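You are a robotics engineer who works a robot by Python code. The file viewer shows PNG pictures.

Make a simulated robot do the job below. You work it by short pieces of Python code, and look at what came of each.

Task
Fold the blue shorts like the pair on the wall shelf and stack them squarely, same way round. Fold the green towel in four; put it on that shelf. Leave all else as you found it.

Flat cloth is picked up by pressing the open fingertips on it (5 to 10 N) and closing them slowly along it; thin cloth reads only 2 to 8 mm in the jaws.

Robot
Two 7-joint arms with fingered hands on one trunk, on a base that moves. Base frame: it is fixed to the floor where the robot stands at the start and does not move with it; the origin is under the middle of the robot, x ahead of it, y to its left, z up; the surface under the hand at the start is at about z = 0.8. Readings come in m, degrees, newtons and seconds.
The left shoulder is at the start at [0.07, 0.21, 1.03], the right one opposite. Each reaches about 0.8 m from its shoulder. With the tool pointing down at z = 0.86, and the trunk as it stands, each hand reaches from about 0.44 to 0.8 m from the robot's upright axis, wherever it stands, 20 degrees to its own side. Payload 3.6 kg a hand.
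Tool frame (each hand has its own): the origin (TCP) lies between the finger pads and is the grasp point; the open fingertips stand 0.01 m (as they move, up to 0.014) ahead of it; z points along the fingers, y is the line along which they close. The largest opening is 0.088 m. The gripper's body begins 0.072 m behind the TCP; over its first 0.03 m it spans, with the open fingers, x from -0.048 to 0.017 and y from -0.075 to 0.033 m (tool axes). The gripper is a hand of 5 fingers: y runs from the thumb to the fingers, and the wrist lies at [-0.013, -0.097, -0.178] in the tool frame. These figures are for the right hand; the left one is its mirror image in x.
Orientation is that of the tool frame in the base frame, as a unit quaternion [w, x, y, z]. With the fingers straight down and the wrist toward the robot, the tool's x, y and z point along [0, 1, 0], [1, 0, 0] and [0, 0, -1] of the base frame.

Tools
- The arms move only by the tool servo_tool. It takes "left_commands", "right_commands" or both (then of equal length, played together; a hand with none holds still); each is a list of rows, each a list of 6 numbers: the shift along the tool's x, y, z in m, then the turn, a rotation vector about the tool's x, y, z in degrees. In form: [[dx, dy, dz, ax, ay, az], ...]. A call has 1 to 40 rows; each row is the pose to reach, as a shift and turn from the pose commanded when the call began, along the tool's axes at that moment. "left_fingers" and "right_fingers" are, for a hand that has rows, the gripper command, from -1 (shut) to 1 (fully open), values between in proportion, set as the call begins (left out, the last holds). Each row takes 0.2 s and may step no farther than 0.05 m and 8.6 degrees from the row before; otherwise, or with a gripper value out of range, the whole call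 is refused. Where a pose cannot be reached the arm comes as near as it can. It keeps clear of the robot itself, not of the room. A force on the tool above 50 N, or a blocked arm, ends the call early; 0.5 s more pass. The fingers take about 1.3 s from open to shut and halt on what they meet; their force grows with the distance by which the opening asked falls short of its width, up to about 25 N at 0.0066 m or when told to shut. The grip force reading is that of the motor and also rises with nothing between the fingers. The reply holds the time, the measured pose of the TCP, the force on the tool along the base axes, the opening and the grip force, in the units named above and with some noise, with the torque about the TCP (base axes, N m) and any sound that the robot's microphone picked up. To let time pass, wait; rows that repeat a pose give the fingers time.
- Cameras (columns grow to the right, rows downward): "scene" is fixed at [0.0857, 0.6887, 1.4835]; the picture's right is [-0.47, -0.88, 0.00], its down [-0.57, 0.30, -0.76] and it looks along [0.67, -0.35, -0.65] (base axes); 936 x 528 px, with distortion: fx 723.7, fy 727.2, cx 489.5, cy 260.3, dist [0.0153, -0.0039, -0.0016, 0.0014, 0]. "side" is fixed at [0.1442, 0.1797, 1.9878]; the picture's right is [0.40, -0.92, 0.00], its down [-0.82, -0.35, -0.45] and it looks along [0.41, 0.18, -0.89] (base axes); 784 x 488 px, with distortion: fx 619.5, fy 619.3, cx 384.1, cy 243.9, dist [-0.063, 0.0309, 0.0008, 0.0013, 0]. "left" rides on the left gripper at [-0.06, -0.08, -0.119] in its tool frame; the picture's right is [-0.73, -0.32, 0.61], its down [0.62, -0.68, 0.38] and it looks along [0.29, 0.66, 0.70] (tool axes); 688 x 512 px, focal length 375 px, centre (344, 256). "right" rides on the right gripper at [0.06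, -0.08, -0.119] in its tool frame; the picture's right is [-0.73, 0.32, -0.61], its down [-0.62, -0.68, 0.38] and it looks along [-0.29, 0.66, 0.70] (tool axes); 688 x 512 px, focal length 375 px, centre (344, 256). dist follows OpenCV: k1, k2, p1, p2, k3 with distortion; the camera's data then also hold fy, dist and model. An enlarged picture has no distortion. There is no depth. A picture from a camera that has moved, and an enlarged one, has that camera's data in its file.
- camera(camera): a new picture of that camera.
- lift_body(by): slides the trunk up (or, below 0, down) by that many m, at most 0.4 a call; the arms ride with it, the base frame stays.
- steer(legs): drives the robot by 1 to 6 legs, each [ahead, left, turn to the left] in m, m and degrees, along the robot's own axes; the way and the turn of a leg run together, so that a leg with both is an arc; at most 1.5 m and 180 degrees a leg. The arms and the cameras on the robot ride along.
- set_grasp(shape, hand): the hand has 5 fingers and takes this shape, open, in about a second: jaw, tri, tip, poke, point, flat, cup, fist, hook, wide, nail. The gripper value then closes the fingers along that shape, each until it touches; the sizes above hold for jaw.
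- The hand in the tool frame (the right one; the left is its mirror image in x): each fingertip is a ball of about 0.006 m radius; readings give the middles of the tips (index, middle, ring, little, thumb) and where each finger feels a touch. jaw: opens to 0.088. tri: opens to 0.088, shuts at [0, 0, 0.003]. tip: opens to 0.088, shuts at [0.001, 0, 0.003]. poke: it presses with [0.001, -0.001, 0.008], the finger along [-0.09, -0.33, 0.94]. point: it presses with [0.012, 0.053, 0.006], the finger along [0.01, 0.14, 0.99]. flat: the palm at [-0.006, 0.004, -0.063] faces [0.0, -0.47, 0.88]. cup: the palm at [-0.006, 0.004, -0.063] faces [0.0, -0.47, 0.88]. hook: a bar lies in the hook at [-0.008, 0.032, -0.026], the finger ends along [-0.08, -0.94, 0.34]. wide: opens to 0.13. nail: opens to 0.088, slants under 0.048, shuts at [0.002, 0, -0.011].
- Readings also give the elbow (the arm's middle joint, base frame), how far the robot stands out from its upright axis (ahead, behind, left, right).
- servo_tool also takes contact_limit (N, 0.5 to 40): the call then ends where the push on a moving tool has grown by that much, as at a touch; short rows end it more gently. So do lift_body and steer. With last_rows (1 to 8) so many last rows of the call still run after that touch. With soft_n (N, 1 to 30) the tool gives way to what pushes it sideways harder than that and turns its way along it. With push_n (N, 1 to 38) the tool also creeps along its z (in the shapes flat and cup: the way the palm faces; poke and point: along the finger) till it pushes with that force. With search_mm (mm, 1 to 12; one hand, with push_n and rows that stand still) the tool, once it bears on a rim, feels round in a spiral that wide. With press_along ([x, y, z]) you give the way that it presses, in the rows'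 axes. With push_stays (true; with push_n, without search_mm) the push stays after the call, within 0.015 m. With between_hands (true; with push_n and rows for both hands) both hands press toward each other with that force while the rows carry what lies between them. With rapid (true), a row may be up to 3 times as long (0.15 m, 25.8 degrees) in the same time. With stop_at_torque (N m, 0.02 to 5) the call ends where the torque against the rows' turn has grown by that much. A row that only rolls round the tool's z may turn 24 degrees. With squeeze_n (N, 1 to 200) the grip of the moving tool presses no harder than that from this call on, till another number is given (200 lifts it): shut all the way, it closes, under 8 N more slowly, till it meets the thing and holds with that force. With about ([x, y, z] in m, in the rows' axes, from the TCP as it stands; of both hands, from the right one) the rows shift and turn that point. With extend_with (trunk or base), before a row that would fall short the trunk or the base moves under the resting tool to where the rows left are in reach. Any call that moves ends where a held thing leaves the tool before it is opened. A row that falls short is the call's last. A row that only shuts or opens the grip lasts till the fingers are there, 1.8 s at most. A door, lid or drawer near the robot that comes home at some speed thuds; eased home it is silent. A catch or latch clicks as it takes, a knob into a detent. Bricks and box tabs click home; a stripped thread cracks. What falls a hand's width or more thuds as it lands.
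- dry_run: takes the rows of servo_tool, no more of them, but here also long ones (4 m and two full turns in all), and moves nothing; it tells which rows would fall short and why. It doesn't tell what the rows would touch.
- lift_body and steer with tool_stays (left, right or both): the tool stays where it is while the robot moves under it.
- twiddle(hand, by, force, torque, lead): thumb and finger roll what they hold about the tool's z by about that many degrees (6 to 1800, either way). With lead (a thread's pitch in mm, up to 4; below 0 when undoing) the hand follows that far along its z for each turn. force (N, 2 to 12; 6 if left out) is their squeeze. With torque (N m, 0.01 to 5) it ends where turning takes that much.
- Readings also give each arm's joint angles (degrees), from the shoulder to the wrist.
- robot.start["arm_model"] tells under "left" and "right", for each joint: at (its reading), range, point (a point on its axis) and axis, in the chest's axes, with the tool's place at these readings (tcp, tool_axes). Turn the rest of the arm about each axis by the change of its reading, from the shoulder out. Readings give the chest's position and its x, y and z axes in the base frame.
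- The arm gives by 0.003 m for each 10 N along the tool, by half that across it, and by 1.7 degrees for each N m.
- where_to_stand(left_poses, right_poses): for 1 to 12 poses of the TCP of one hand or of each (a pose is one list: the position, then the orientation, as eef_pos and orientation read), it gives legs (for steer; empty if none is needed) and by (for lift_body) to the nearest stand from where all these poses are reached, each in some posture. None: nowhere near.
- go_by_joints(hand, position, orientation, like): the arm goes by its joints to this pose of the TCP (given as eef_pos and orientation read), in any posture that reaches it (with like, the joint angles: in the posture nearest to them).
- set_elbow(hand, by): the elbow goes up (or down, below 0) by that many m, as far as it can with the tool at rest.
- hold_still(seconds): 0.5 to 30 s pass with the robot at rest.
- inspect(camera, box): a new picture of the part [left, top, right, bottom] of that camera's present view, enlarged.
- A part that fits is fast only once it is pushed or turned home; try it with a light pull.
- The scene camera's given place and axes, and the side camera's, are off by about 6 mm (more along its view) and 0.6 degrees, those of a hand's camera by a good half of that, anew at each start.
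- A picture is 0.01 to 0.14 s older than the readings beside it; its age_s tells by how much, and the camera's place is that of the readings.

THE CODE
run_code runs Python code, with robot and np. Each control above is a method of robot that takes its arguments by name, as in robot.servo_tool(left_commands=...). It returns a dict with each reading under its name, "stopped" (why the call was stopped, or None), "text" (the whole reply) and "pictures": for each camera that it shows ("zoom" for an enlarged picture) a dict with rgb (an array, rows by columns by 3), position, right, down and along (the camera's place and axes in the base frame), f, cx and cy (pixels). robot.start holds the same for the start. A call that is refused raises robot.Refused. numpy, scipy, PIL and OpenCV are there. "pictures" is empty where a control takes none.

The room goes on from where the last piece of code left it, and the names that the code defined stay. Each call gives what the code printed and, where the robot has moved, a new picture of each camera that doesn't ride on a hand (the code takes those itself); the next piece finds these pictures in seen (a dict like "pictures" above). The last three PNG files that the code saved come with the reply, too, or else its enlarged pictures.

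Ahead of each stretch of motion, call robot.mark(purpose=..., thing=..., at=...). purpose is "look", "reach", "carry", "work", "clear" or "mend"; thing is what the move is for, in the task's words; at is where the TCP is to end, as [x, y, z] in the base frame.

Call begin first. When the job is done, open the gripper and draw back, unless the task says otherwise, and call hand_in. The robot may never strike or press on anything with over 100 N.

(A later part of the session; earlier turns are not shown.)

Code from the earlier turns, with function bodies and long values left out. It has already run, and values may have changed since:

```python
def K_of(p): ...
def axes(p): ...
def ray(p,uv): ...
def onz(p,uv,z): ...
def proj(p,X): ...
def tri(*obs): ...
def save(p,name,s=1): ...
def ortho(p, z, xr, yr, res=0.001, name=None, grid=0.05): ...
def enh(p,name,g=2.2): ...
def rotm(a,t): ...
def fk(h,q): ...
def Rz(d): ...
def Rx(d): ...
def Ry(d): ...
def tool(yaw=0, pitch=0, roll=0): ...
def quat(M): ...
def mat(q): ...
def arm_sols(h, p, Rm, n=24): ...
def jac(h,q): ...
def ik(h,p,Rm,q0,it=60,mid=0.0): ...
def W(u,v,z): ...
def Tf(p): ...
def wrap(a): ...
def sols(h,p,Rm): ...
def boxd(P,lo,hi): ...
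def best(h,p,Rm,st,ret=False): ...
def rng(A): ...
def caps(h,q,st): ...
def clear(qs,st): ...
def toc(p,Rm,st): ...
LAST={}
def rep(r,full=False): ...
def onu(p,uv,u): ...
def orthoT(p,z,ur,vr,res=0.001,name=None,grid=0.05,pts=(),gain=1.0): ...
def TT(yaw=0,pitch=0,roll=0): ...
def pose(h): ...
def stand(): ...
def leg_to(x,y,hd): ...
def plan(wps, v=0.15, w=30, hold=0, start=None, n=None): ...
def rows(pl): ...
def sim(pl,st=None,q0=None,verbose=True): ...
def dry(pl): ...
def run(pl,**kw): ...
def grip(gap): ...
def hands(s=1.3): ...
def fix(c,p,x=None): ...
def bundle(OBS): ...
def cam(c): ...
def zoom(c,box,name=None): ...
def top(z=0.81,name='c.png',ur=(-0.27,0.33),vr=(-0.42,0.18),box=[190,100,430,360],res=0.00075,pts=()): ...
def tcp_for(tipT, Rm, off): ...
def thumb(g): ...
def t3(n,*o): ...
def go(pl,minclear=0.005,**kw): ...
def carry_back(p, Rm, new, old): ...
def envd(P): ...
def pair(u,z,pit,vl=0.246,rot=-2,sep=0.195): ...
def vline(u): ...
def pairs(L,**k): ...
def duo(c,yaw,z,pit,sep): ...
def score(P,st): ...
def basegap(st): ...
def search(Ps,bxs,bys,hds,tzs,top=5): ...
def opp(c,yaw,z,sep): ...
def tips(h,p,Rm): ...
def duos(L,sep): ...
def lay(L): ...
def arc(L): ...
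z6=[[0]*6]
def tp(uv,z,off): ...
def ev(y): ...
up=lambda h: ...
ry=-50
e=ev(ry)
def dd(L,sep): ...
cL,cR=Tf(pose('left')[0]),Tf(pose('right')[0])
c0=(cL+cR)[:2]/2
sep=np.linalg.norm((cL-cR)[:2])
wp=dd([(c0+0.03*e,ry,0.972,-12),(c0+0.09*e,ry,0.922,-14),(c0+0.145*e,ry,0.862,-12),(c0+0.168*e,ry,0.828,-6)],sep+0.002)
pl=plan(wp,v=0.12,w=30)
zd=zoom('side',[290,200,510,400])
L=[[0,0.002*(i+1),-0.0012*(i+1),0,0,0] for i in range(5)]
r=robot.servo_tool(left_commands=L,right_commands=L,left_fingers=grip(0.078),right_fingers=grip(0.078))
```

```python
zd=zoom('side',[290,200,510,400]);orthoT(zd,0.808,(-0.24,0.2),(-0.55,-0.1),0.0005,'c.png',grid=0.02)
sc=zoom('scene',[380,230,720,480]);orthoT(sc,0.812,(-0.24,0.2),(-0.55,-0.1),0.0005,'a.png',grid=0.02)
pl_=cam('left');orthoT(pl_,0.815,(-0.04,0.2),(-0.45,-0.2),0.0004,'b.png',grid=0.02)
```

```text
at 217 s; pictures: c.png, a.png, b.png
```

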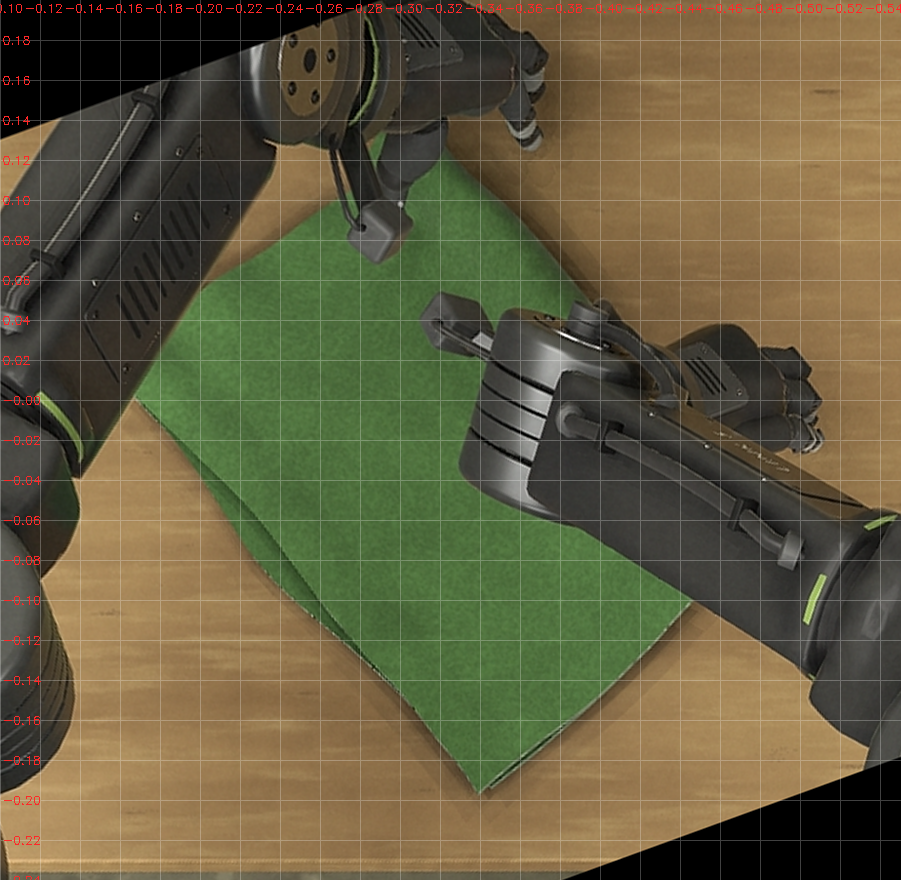

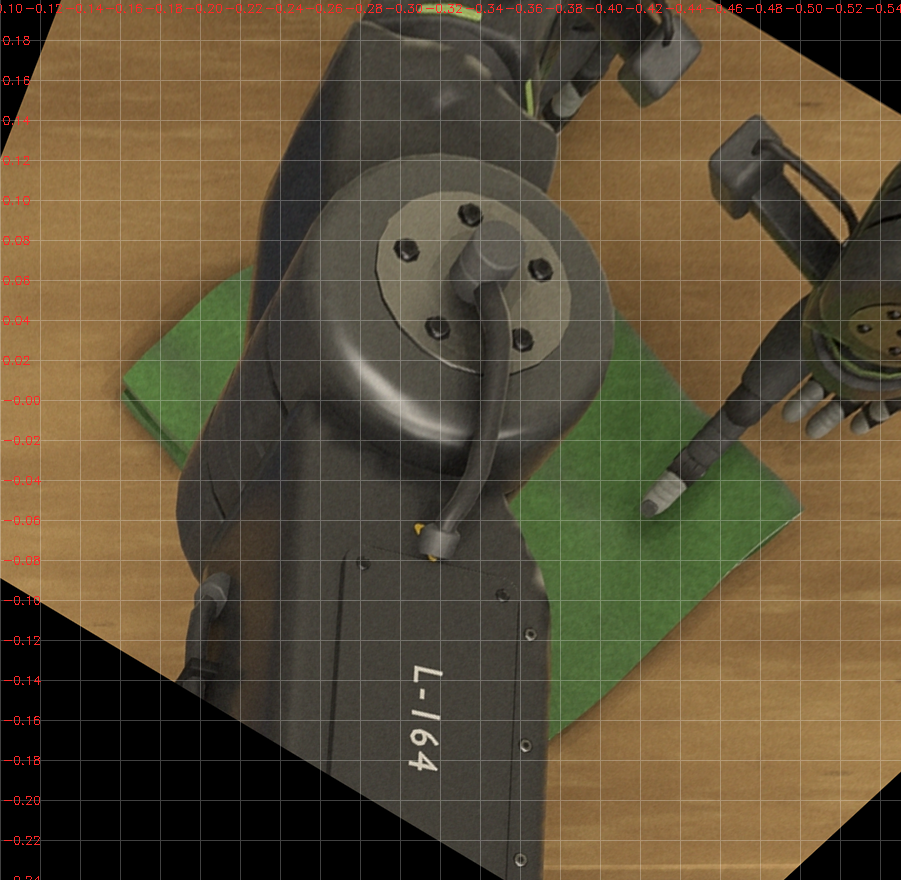

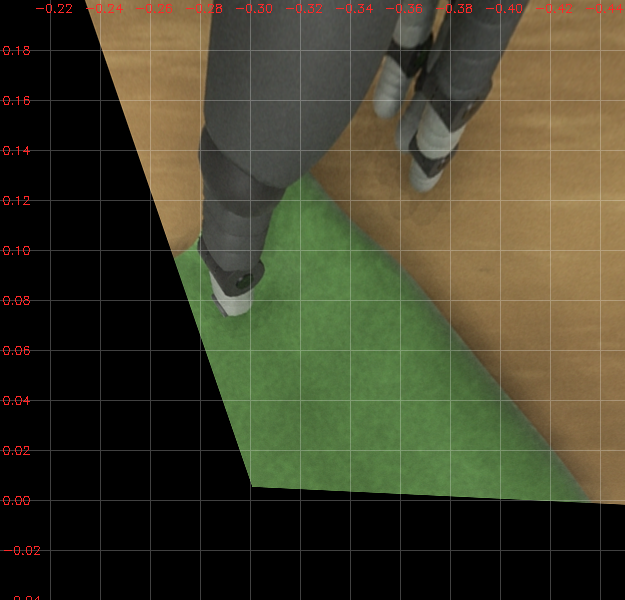

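```python
from scipy.spatial.transform import Rotation as R
def duo2(c,yaw,z,pit,sep,roll=0,toe=0):
    P=duo(np.array(c),yaw,z,pit,sep);out={}
    for h,s in (('left',1),('right',-1)):
        p,Rm=P[h]
        fw=W(*(np.array(c)+ev(yaw)),0)-W(*c,0)
        # tops outward: rotate about the horizontal heading axis ; toe-in about vertical
        Rr=R.from_rotvec(fw*np.radians(-s*roll)).as_matrix()
        Rz=R.from_rotvec([0,0,np.radians(-s*toe)]).as_matrix()
        out[h]=(p,Rz@Rr@Rm)
    return out
def dd2(L):
    Ps=[duo2(*a) for a in L]
    return {h:[P[h] for P in Ps] for h in ('left','right')}
P=duo2((-0.025,-0.326),42,0.82,0,0.155,4,3)
cm={h:P[h][0]+P[h][1]@np.array([0.06*(-1 if h=='left' else 1),-0.08,-0.119]) for h in P}
print(np.linalg.norm(cm['left']-cm['right']))
c2=np.array([-0.025,-0.326])
cn=(Tf(pose('left')[0])+Tf(pose('right')[0]))[:2]/2;print(cn)
wp=dd2([(cn+[-0.012,0.01],-45,0.852,-5,0.18,0,0),((-0.005,-0.35),-5,0.862,-3,0.18,2,1),(c2,34,0.852,0,0.162,4,3),(c2,42,0.838,0,0.155,4,3)])
pl=plan(wp,v=0.15,w=38)
sim(pl);print(dry(pl)['text'][:800])
print(score(P,stand()))
```

```text
0.06040941042225753
[ 0.0339 -0.3918]
sim rows 14 err 0.0 {'left': 0.039, 'right': 0.062, 'arms': 0.0} {'left': [102, 28, -125, 106, 60, -81, 137], 'right': [78, 0, -88, 36, 101, -49, -26]}
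dry: every row is in reach
left fingertips at the last pose, as now bent (base frame): [[0.578, 0.432, 0.833], [0.571, 0.445, 0.834], [0.562, 0.456, 0.836], [0.552, 0.466, 0.849], [0.51, 0.378, 0.836]]
right fingertips at the last pose, as now bent (base frame): [[0.678, 0.333, 0.834], [0.692, 0.326, 0.835], [0.702, 0.317, 0.837], [0.713, 0.307, 0.85], [0.624, 0.265, 0.836]]
every row is in reach
left fingertips at the last pose, as now bent (base frame): [[0.578, 0.432, 0.833], [0.571, 0.445, 0.834], [0.562, 0.456, 0.836], [0.552, 0.466, 0.849], [0.51, 0.378, 0.836]]
right fingertips at the last pose, as now bent (base frame): [[0.678, 0.333, 0.834], [0.692, 0.326, 0.835], [0.702, 0.317, 0.837], [0.713, 0.307, 0.85], [0.624, 0.265, 0.836]]
0.66
at 217 s; pictures: scene, side
```

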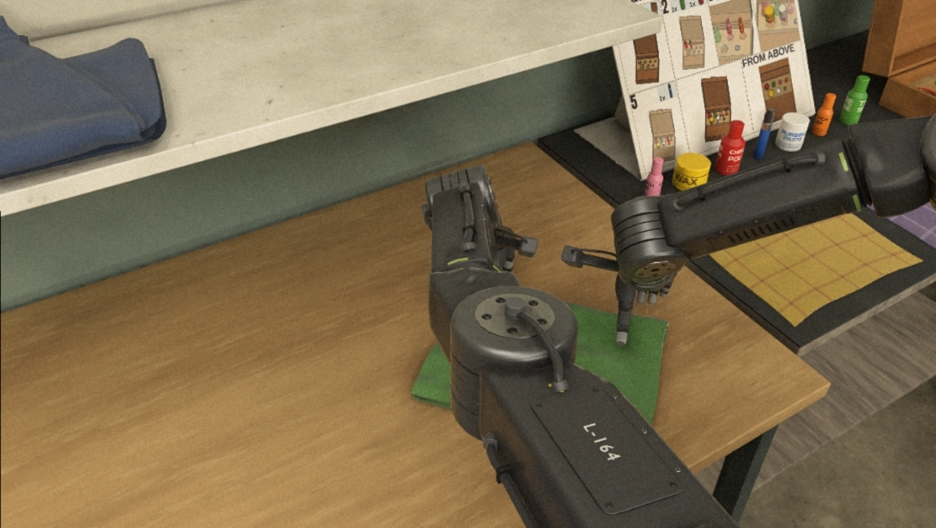

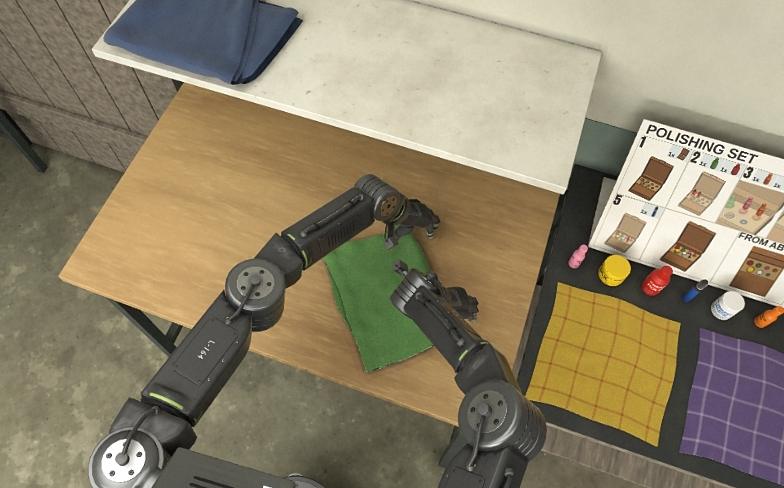

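```python
robot.mark(purpose='reach',thing='green towel',at=list(map(float,wp['right'][-1][0]-[0,0,0.022])))
r=go(pl,minclear=-0.007,left_fingers=grip(0.072),right_fingers=grip(0.072))
H=hands()
zd=zoom('side',[290,200,510,400]);orthoT(zd,0.808,(-0.24,0.2),(-0.55,-0.1),0.0005,'c.png',grid=0.02)
```

```text
sim rows 14 err 0.0 {'left': 0.039, 'right': 0.062, 'arms': 0.0} {'left': [102, 28, -125, 106, 60, -81, 137], 'right': [78, 0, -88, 36, 101, -49, -26]}
t 220.8 stopped None base [0.0021, 0.3234, -7.6] chest z 1.1212
  left T [-0.0771 -0.2684  0.8382] F [-1.0, -1.8, -0.5] gap 0.0702 grip 0.2 q [106, 26, -129, 108, 62, -78, 140]
  right T [ 0.0276 -0.3839  0.839 ] F [0.7, -1.3, -1.3] gap 0.0721 grip 0.1 q [81, 2, -94, 42, 104, -46, -23]
at 221 s; pictures: scene, side, a.png, b.png, c.png
```

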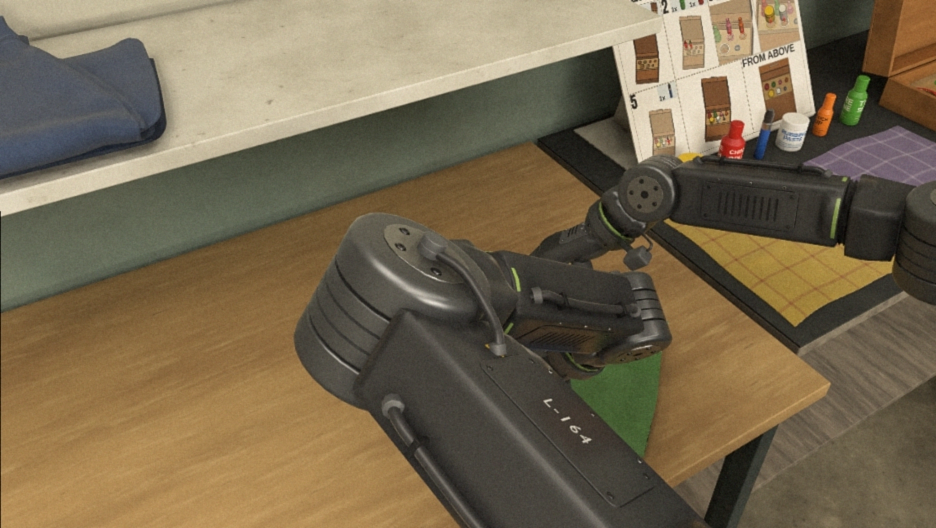

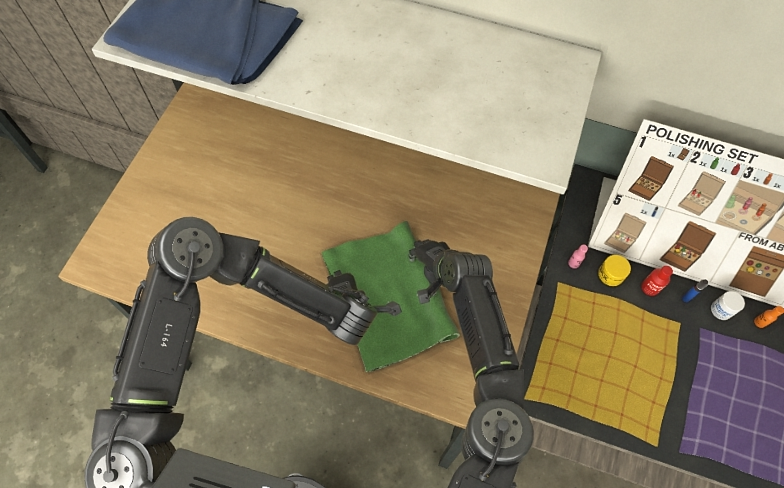

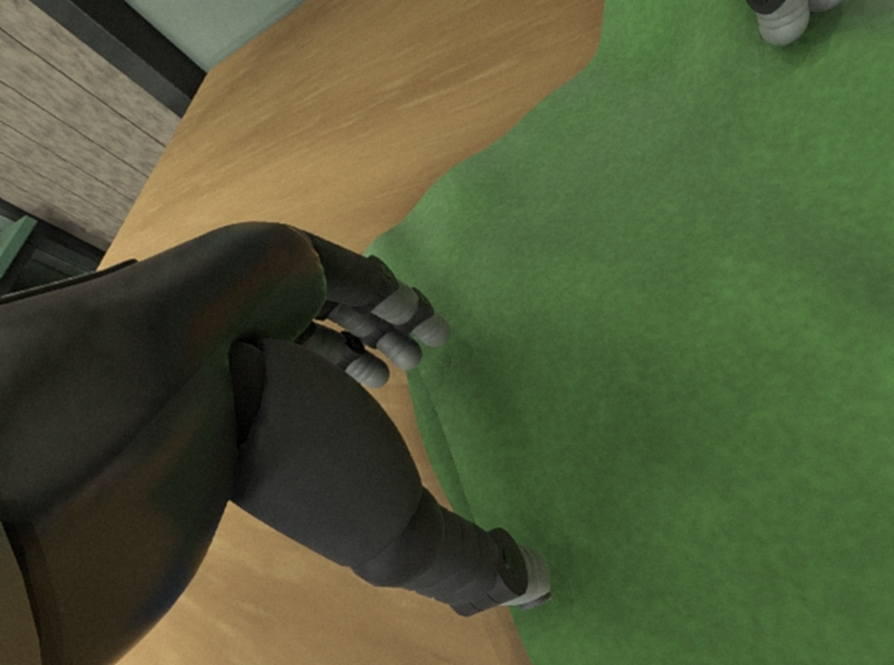

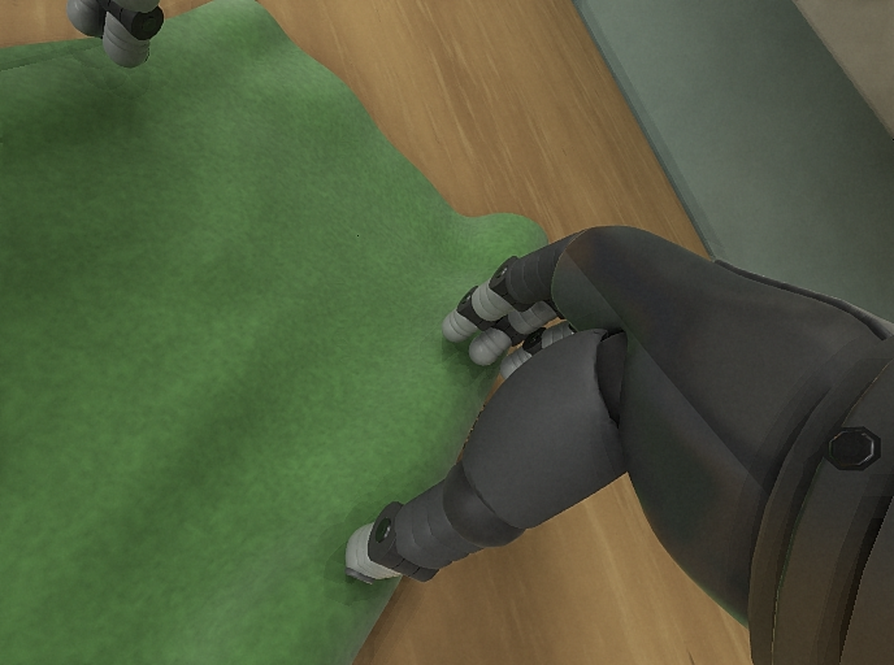

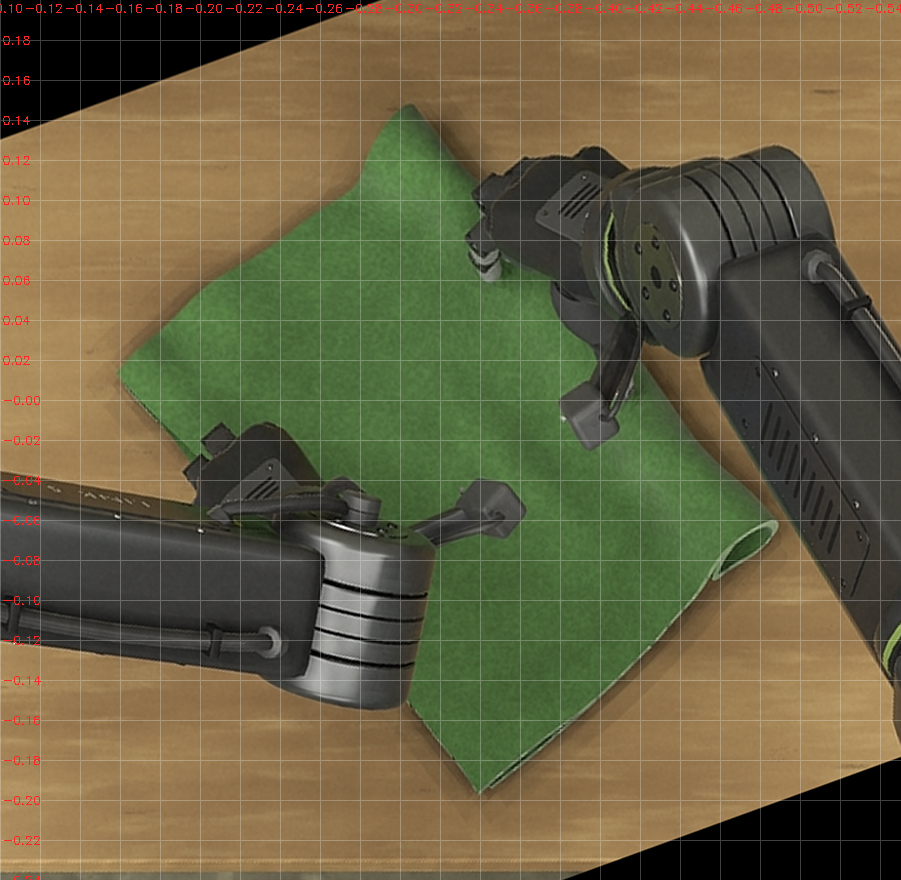

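```python
z1=zoom('side',[425,315,475,355],'a.png')
pts=[]
for h in ('left','right'):
    p,Rm=pose(h)
    for t in LAST[h+'_fingertips']:
        q=Tf(p+Rm@np.array(t)); pts.append(q); print(h,np.round(q,3))
pl_=cam('left');pr_=cam('right')
orthoT(pl_,0.812,(-0.16,0.16),(-0.48,-0.14),0.0005,'b.png',grid=0.02,pts=[q[:2] for q in pts])
orthoT(pr_,0.815,(-0.16,0.16),(-0.48,-0.14),0.0005,'c.png',grid=0.02,pts=[q[:2] for q in pts])
```

```text
left [-0.042 -0.247  0.836]
left [-0.049 -0.235  0.835]
left [-0.059 -0.224  0.838]
left [-0.068 -0.213  0.849]
left [-0.11  -0.295  0.836]
right [ 0.053 -0.351  0.836]
right [ 0.064 -0.36   0.835]
right [ 0.074 -0.37   0.837]
right [ 0.084 -0.379  0.849]
right [-0.003 -0.414  0.836]
at 221 s; pictures: a.png, b.png, c.png
```

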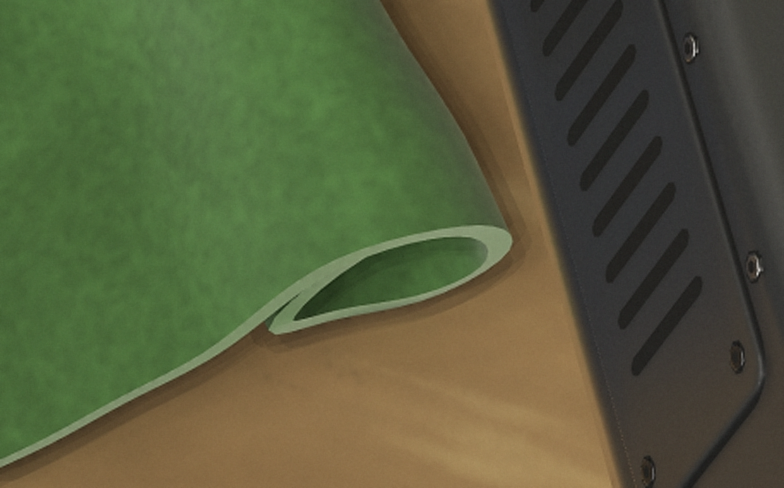

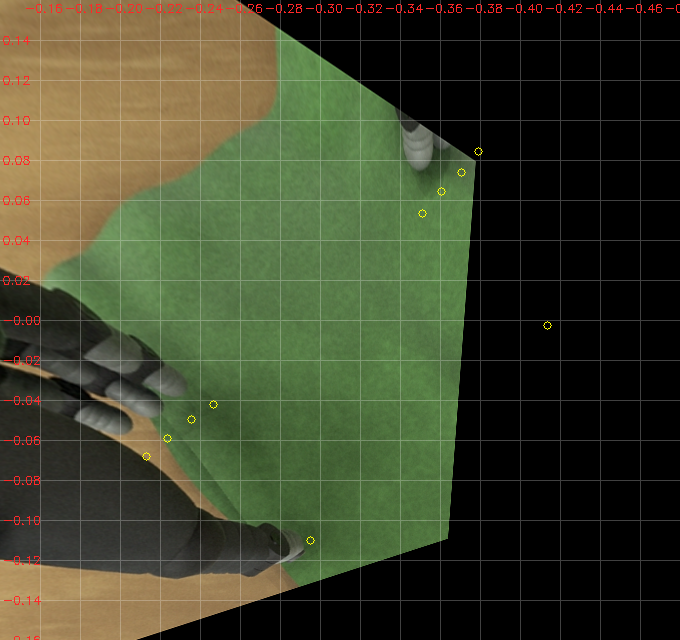

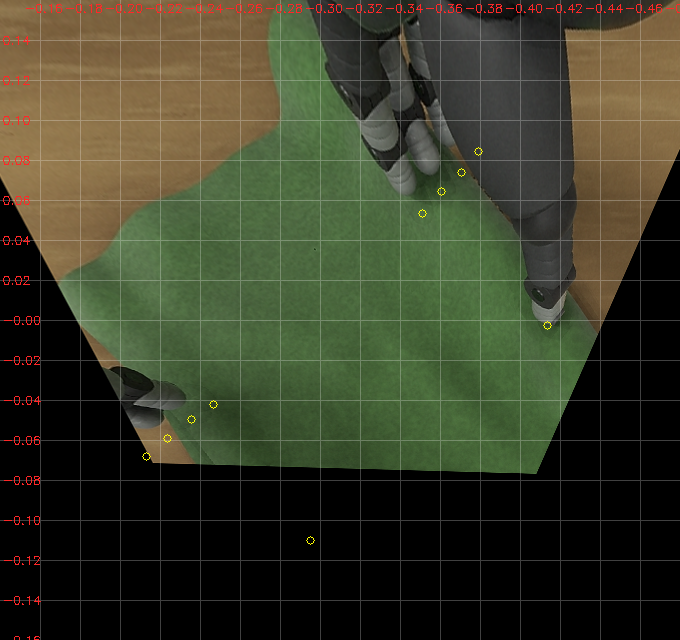

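```python
ry=-49;e=ev(ry)
tipm=np.array([0.035,-0.406]);cp=tipm-0.022*e
wp=dd2([(c2+0.005*e,34,0.852,0,0.165,4,3),((-0.002,-0.352),-5,0.860,-3,0.18,2,1),(cp-0.004*e,-43,0.850,-5,0.18,0,0),(cp,ry,0.836,-5,0.18,0,0)])
pl=plan(wp,v=0.15,w=38)
sim(pl);print(dry(pl)['text'][:100])
for pit in (0,10,20,30):
  for z in (0.87,0.89):
    print(pit,z,score(duo2(cp-0.02*e,ry,z,pit,0.18),stand()))
```

```text
sim rows 14 err 0.0 {'left': 0.048, 'right': 0.062, 'arms': -0.0} {'left': [81, 16, -94, 37, 101, -49, -22], 'right': [91, 5, -112, 72, 67, -80, 112]}
dry: every row is in reach
left fingertips at the last pose, as now bent (base frame): [[0.738, 0.324, 0.83], [0.748, 0.333, 0.829], [0.759, 0.343, 0.832], [0.769, 0.351, 0.845], [0.683, 0.387, 0.838]]
right fingertips at the last pose, as now bent (base frame): [[0.616, 0.204, 0.829], [0.605, 0.194, 0.829], [0.596, 0.184, 0.832], [0.588, 0.174, 0.844], [0.553, 0.261, 0.836]]
every row is in reach
left fingertips at the last pose, as now bent (base frame): [[0.738, 0.324, 0.
0 0.87 0.67
0 0.89 0.67
10 0.87 0.57
10 0.89 0.54
20 0.87 0.22
20 0.89 0.29
30 0.87 -1.0
30 0.89 0.03
at 221 s; pictures: scene, side
```

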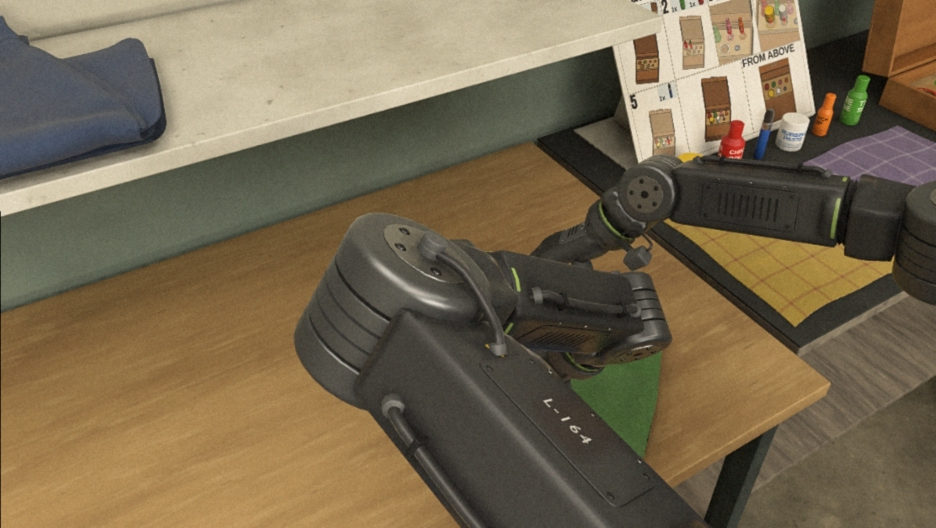

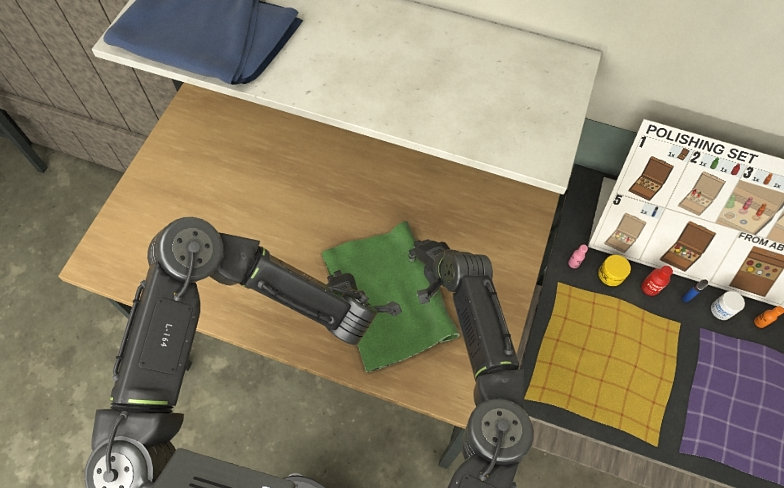

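```python
robot.mark(purpose='mend',thing='green towel',at=list(map(float,wp['right'][-1][0]-[0,0,0.021])))
r=go(pl,minclear=-0.007,left_fingers=grip(0.054),right_fingers=grip(0.054))
H=hands()
pts=[]
for h in ('left','right'):
    p,Rm=pose(h)
    for t in LAST[h+'_fingertips']:
        q=Tf(p+Rm@np.array(t)); pts.append(q); print(h,np.round(q,3))
orthoT(H['right'],0.815,(-0.12,0.16),(-0.52,-0.26),0.0004,'c.png',grid=0.02,pts=[q[:2] for q in pts])
```

```text
sim rows 14 err 0.0 {'left': 0.048, 'right': 0.062, 'arms': -0.0} {'left': [81, 16, -94, 37, 101, -49, -22], 'right': [91, 5, -112, 72, 67, -80, 112]}
t 224.9 stopped None base [0.0021, 0.3234, -7.6] chest z 1.121
  left T [ 0.0892 -0.3296  0.8362] F [0.3, 0.5, -0.2] gap 0.0535 grip 0.1 q [86, 19, -106, 44, 109, -44, -17]
  right T [-0.0483 -0.4482  0.8359] F [1.8, -3.2, -2.0] gap 0.0525 grip 0.0 q [96, 4, -118, 75, 72, -76, 116]
left [ 0.107 -0.357  0.83 ]
left [ 0.118 -0.348  0.83 ]
left [ 0.128 -0.339  0.833]
left [ 0.139 -0.333  0.844]
left [ 0.067 -0.304  0.837]
right [-0.024 -0.469  0.831]
right [-0.035 -0.479  0.83 ]
right [-0.044 -0.488  0.833]
right [-0.052 -0.498  0.842]
right [-0.07  -0.422  0.838]
at 225 s; pictures: scene, side, a.png, b.png, c.png
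```

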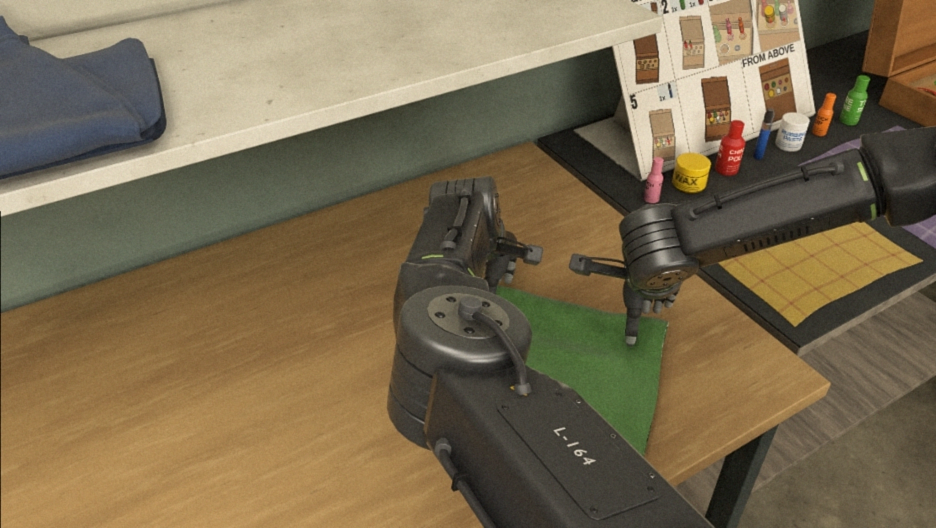

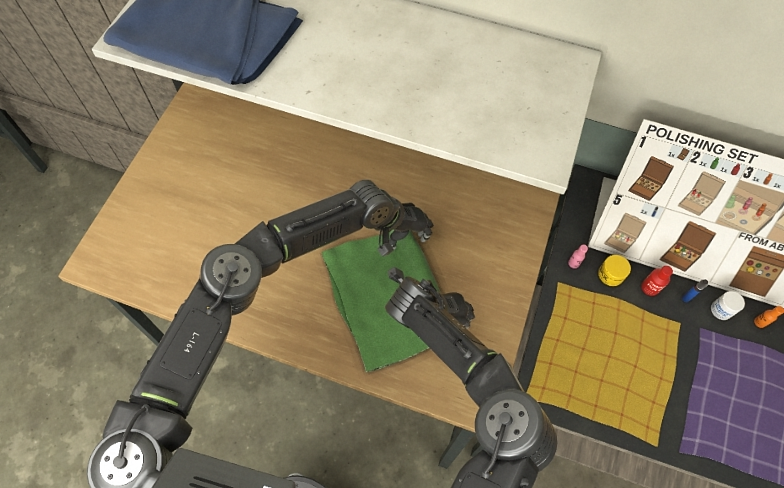

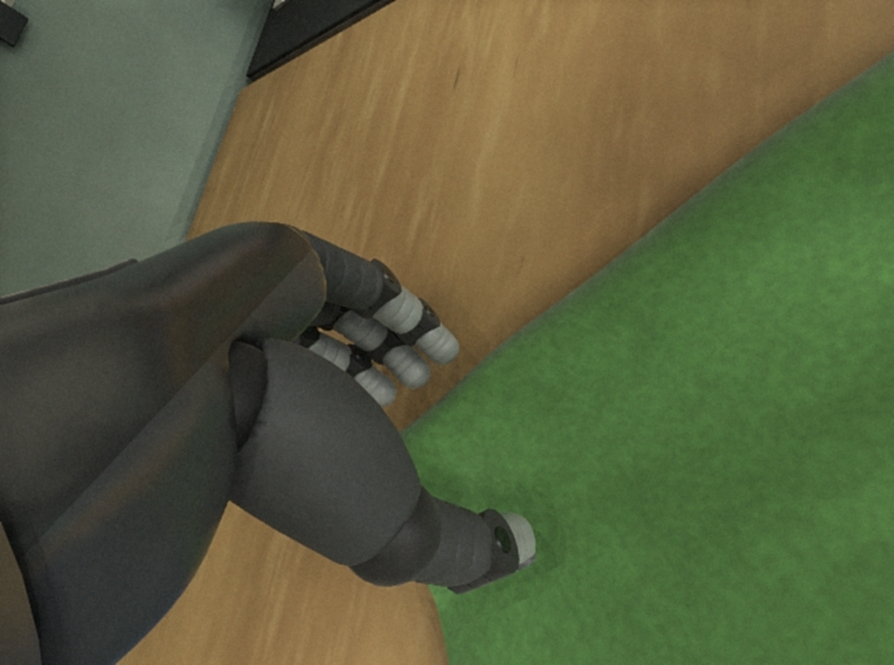

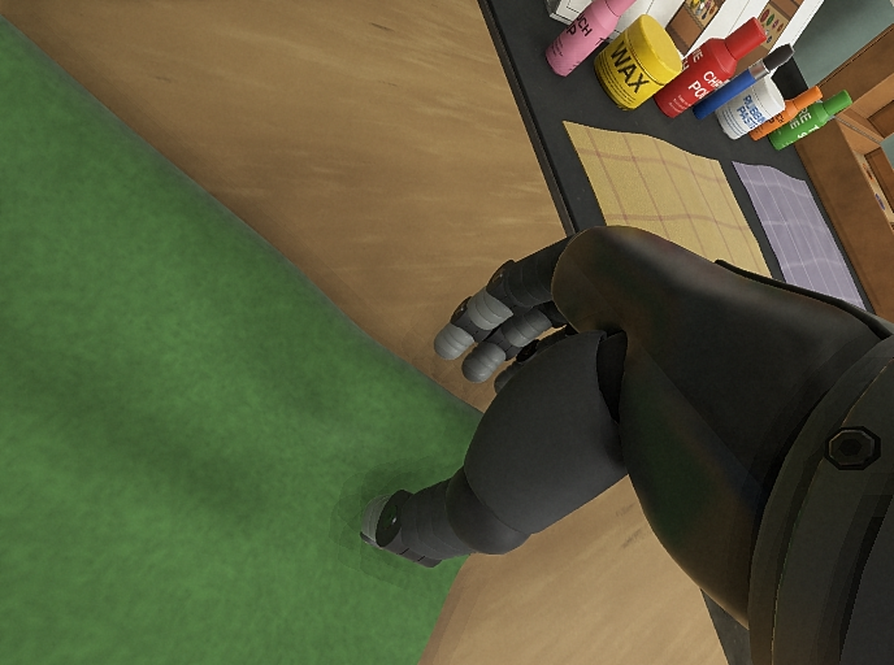

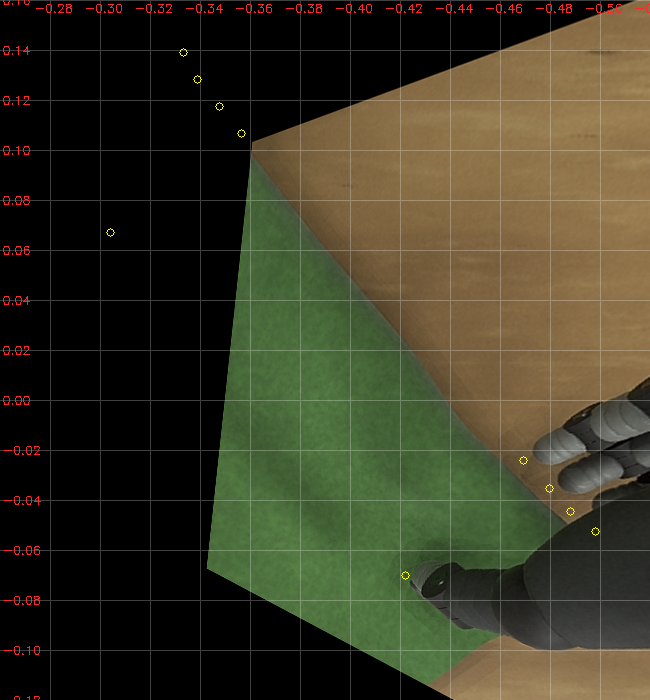

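```python
dn=lambda z:[0,0.087*z,0.996*z,0,0,0]
L=[dn(0.008),dn(0.016),dn(0.020),dn(0.020),dn(0.020)]
r=robot.servo_tool(left_commands=L,right_commands=L,push_n=4);rep(r)
r=robot.servo_tool(left_commands=z6*9,right_commands=z6*9,push_n=4,left_fingers=-1,right_fingers=-1);rep(r)
H=hands()
zs=zoom('scene',[610,290,720,380],'c.png')
```

```text
t 226.5 stopped None base [0.0022, 0.3234, -7.6] chest z 1.1211
  left T [ 0.0881 -0.3296  0.8135] F [1.3, 0.9, 7.4] gap 0.0536 grip 0.1 q [83, 17, -104, 41, 108, -43, -20]
  right T [-0.0488 -0.4481  0.813 ] F [2.1, -2.9, 8.2] gap 0.0537 grip 0.0 q [93, 3, -119, 73, 70, -74, 116]
  | left_touch: [[-0.0085, 0.0349, 0.0096], [0.006, 0.0313, 0.0096], -, -, -] | right_touch: [[0.0084, 0.0353, 0.0095], [-0.0083, 0.0329, 0.0102], -, -, -]
t 229.5 stopped None base [0.0021, 0.3234, -7.6] chest z 1.121
  left T [ 0.0873 -0.3294  0.8144] F [-0.6, 1.2, 3.5] gap 0.0 grip 25.2 q [83, 17, -104, 41, 108, -43, -20]
  right T [-0.0495 -0.4473  0.8123] F [1.1, -2.2, 2.9] gap 0.0019 grip 25.1 q [93, 4, -119, 73, 70, -74, 116]
at 230 s; pictures: scene, side, a.png, b.png, c.png
```

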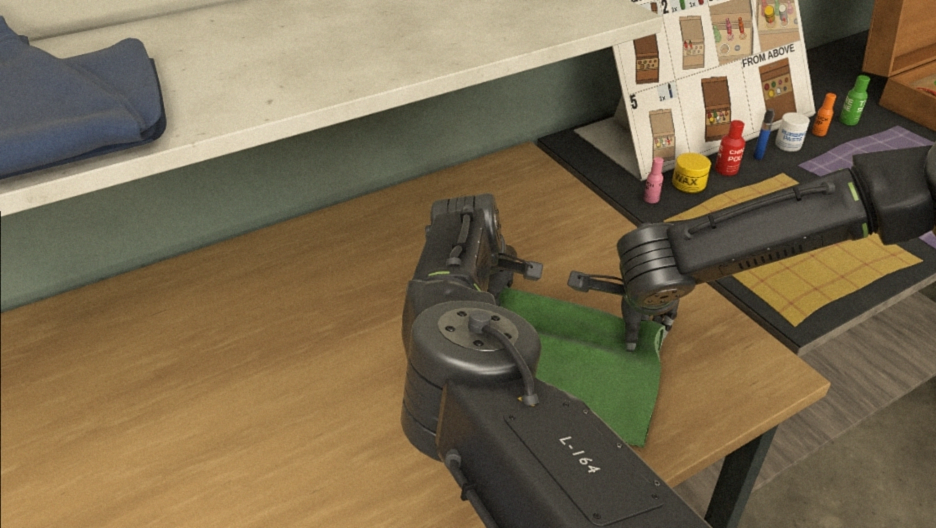

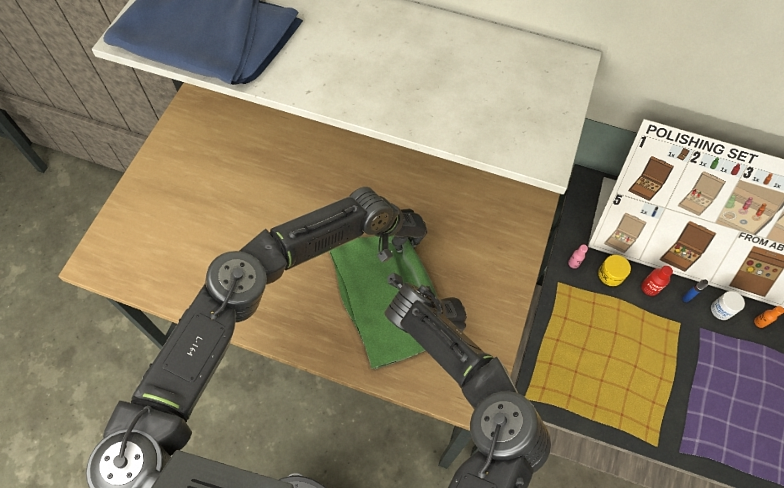

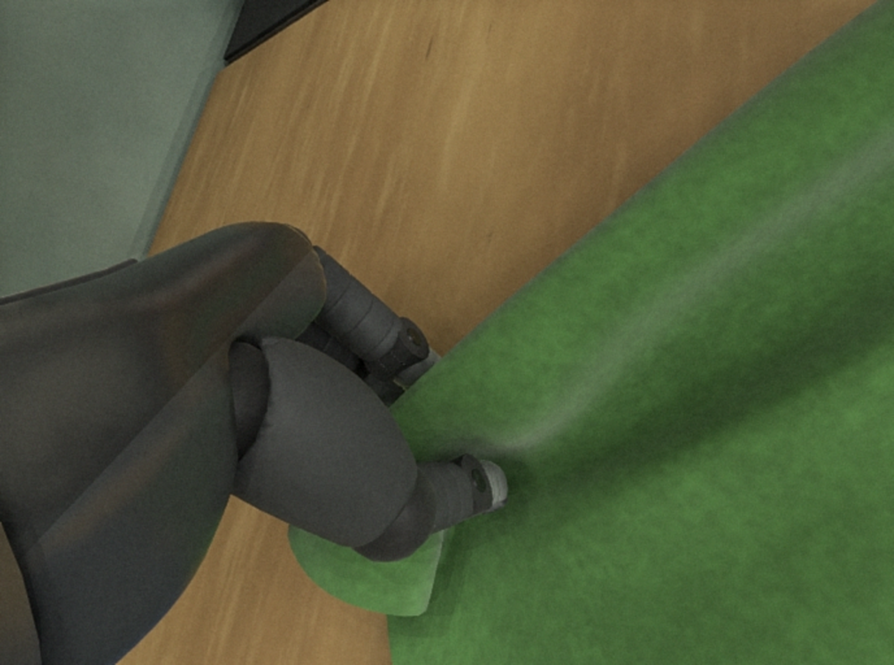

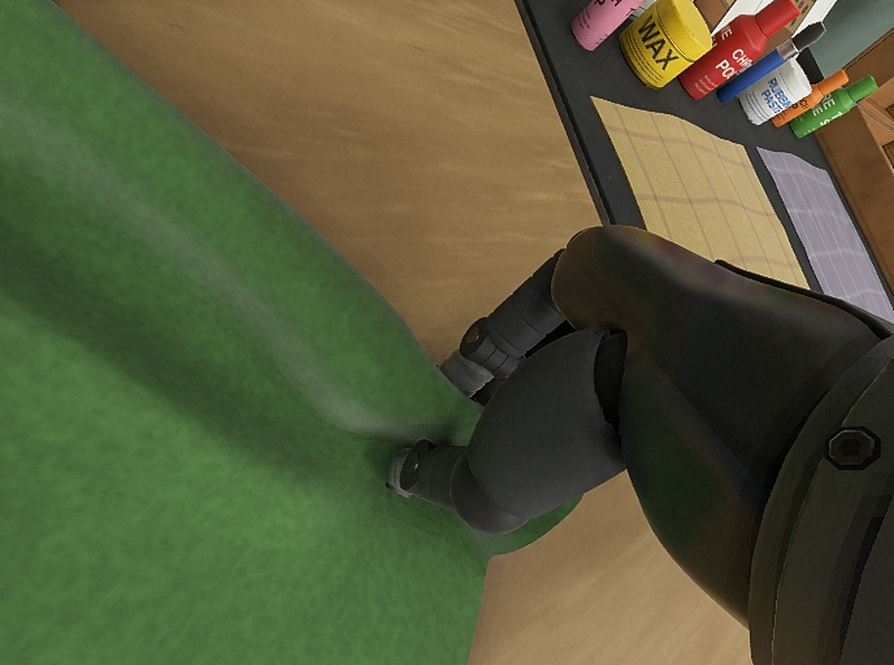

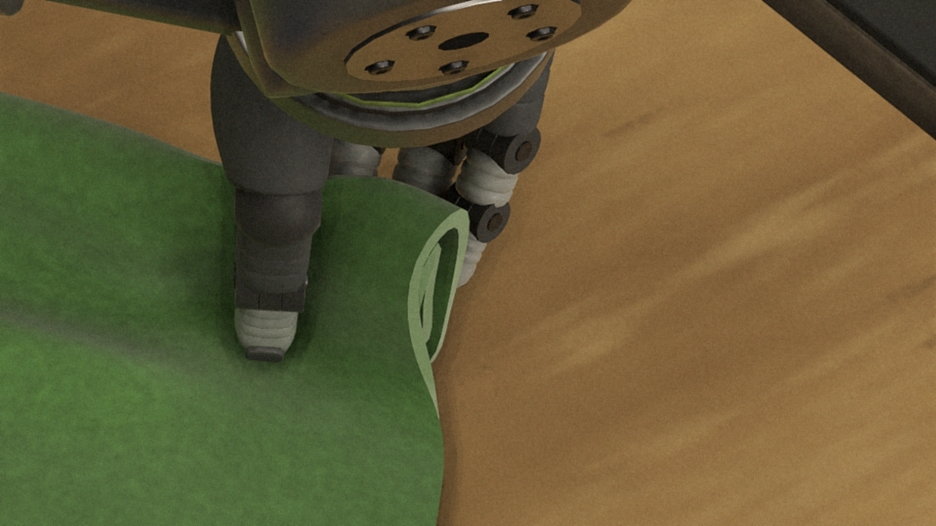

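```python
cL,cR=Tf(pose('left')[0]),Tf(pose('right')[0])
c0=(cL+cR)[:2]/2;sep=np.linalg.norm((cL-cR)[:2]);print(c0,sep)
wp=dd2([(c0-0.008*e,ry,0.85,2,sep),(c0-0.035*e,ry,0.893,14,sep)])
pl=plan(wp,v=0.12,w=30)
robot.mark(purpose='mend',thing='green towel',at=list(map(float,wp['right'][-1][0])))
r=go(pl,minclear=-0.007)
H=hands()
zs=zoom('scene',[560,230,740,400],'c.png')
```

```text
[ 0.0189 -0.3884] 0.1806963475004406
sim rows 5 err 0.0 {'left': 0.05, 'right': 0.049, 'arms': 0.0} {'left': [85, 40, -98, 75, 95, -28, -7], 'right': [111, -9, -131, 84, 75, -81, 132]}
t 231.5 stopped None base [0.0021, 0.3234, -7.6] chest z 1.1212
  left T [ 0.0653 -0.3024  0.8897] F [0.2, 0.3, -0.9] gap 0.0 grip 25.3 q [91, 41, -106, 77, 98, -23, -5]
  right T [-0.0706 -0.4217  0.8905] F [2.3, -3.2, -1.8] gap 0.0 grip 24.3 q [112, -9, -132, 86, 75, -81, 134]
at 232 s; pictures: scene, side, a.png, b.png, c.png
```

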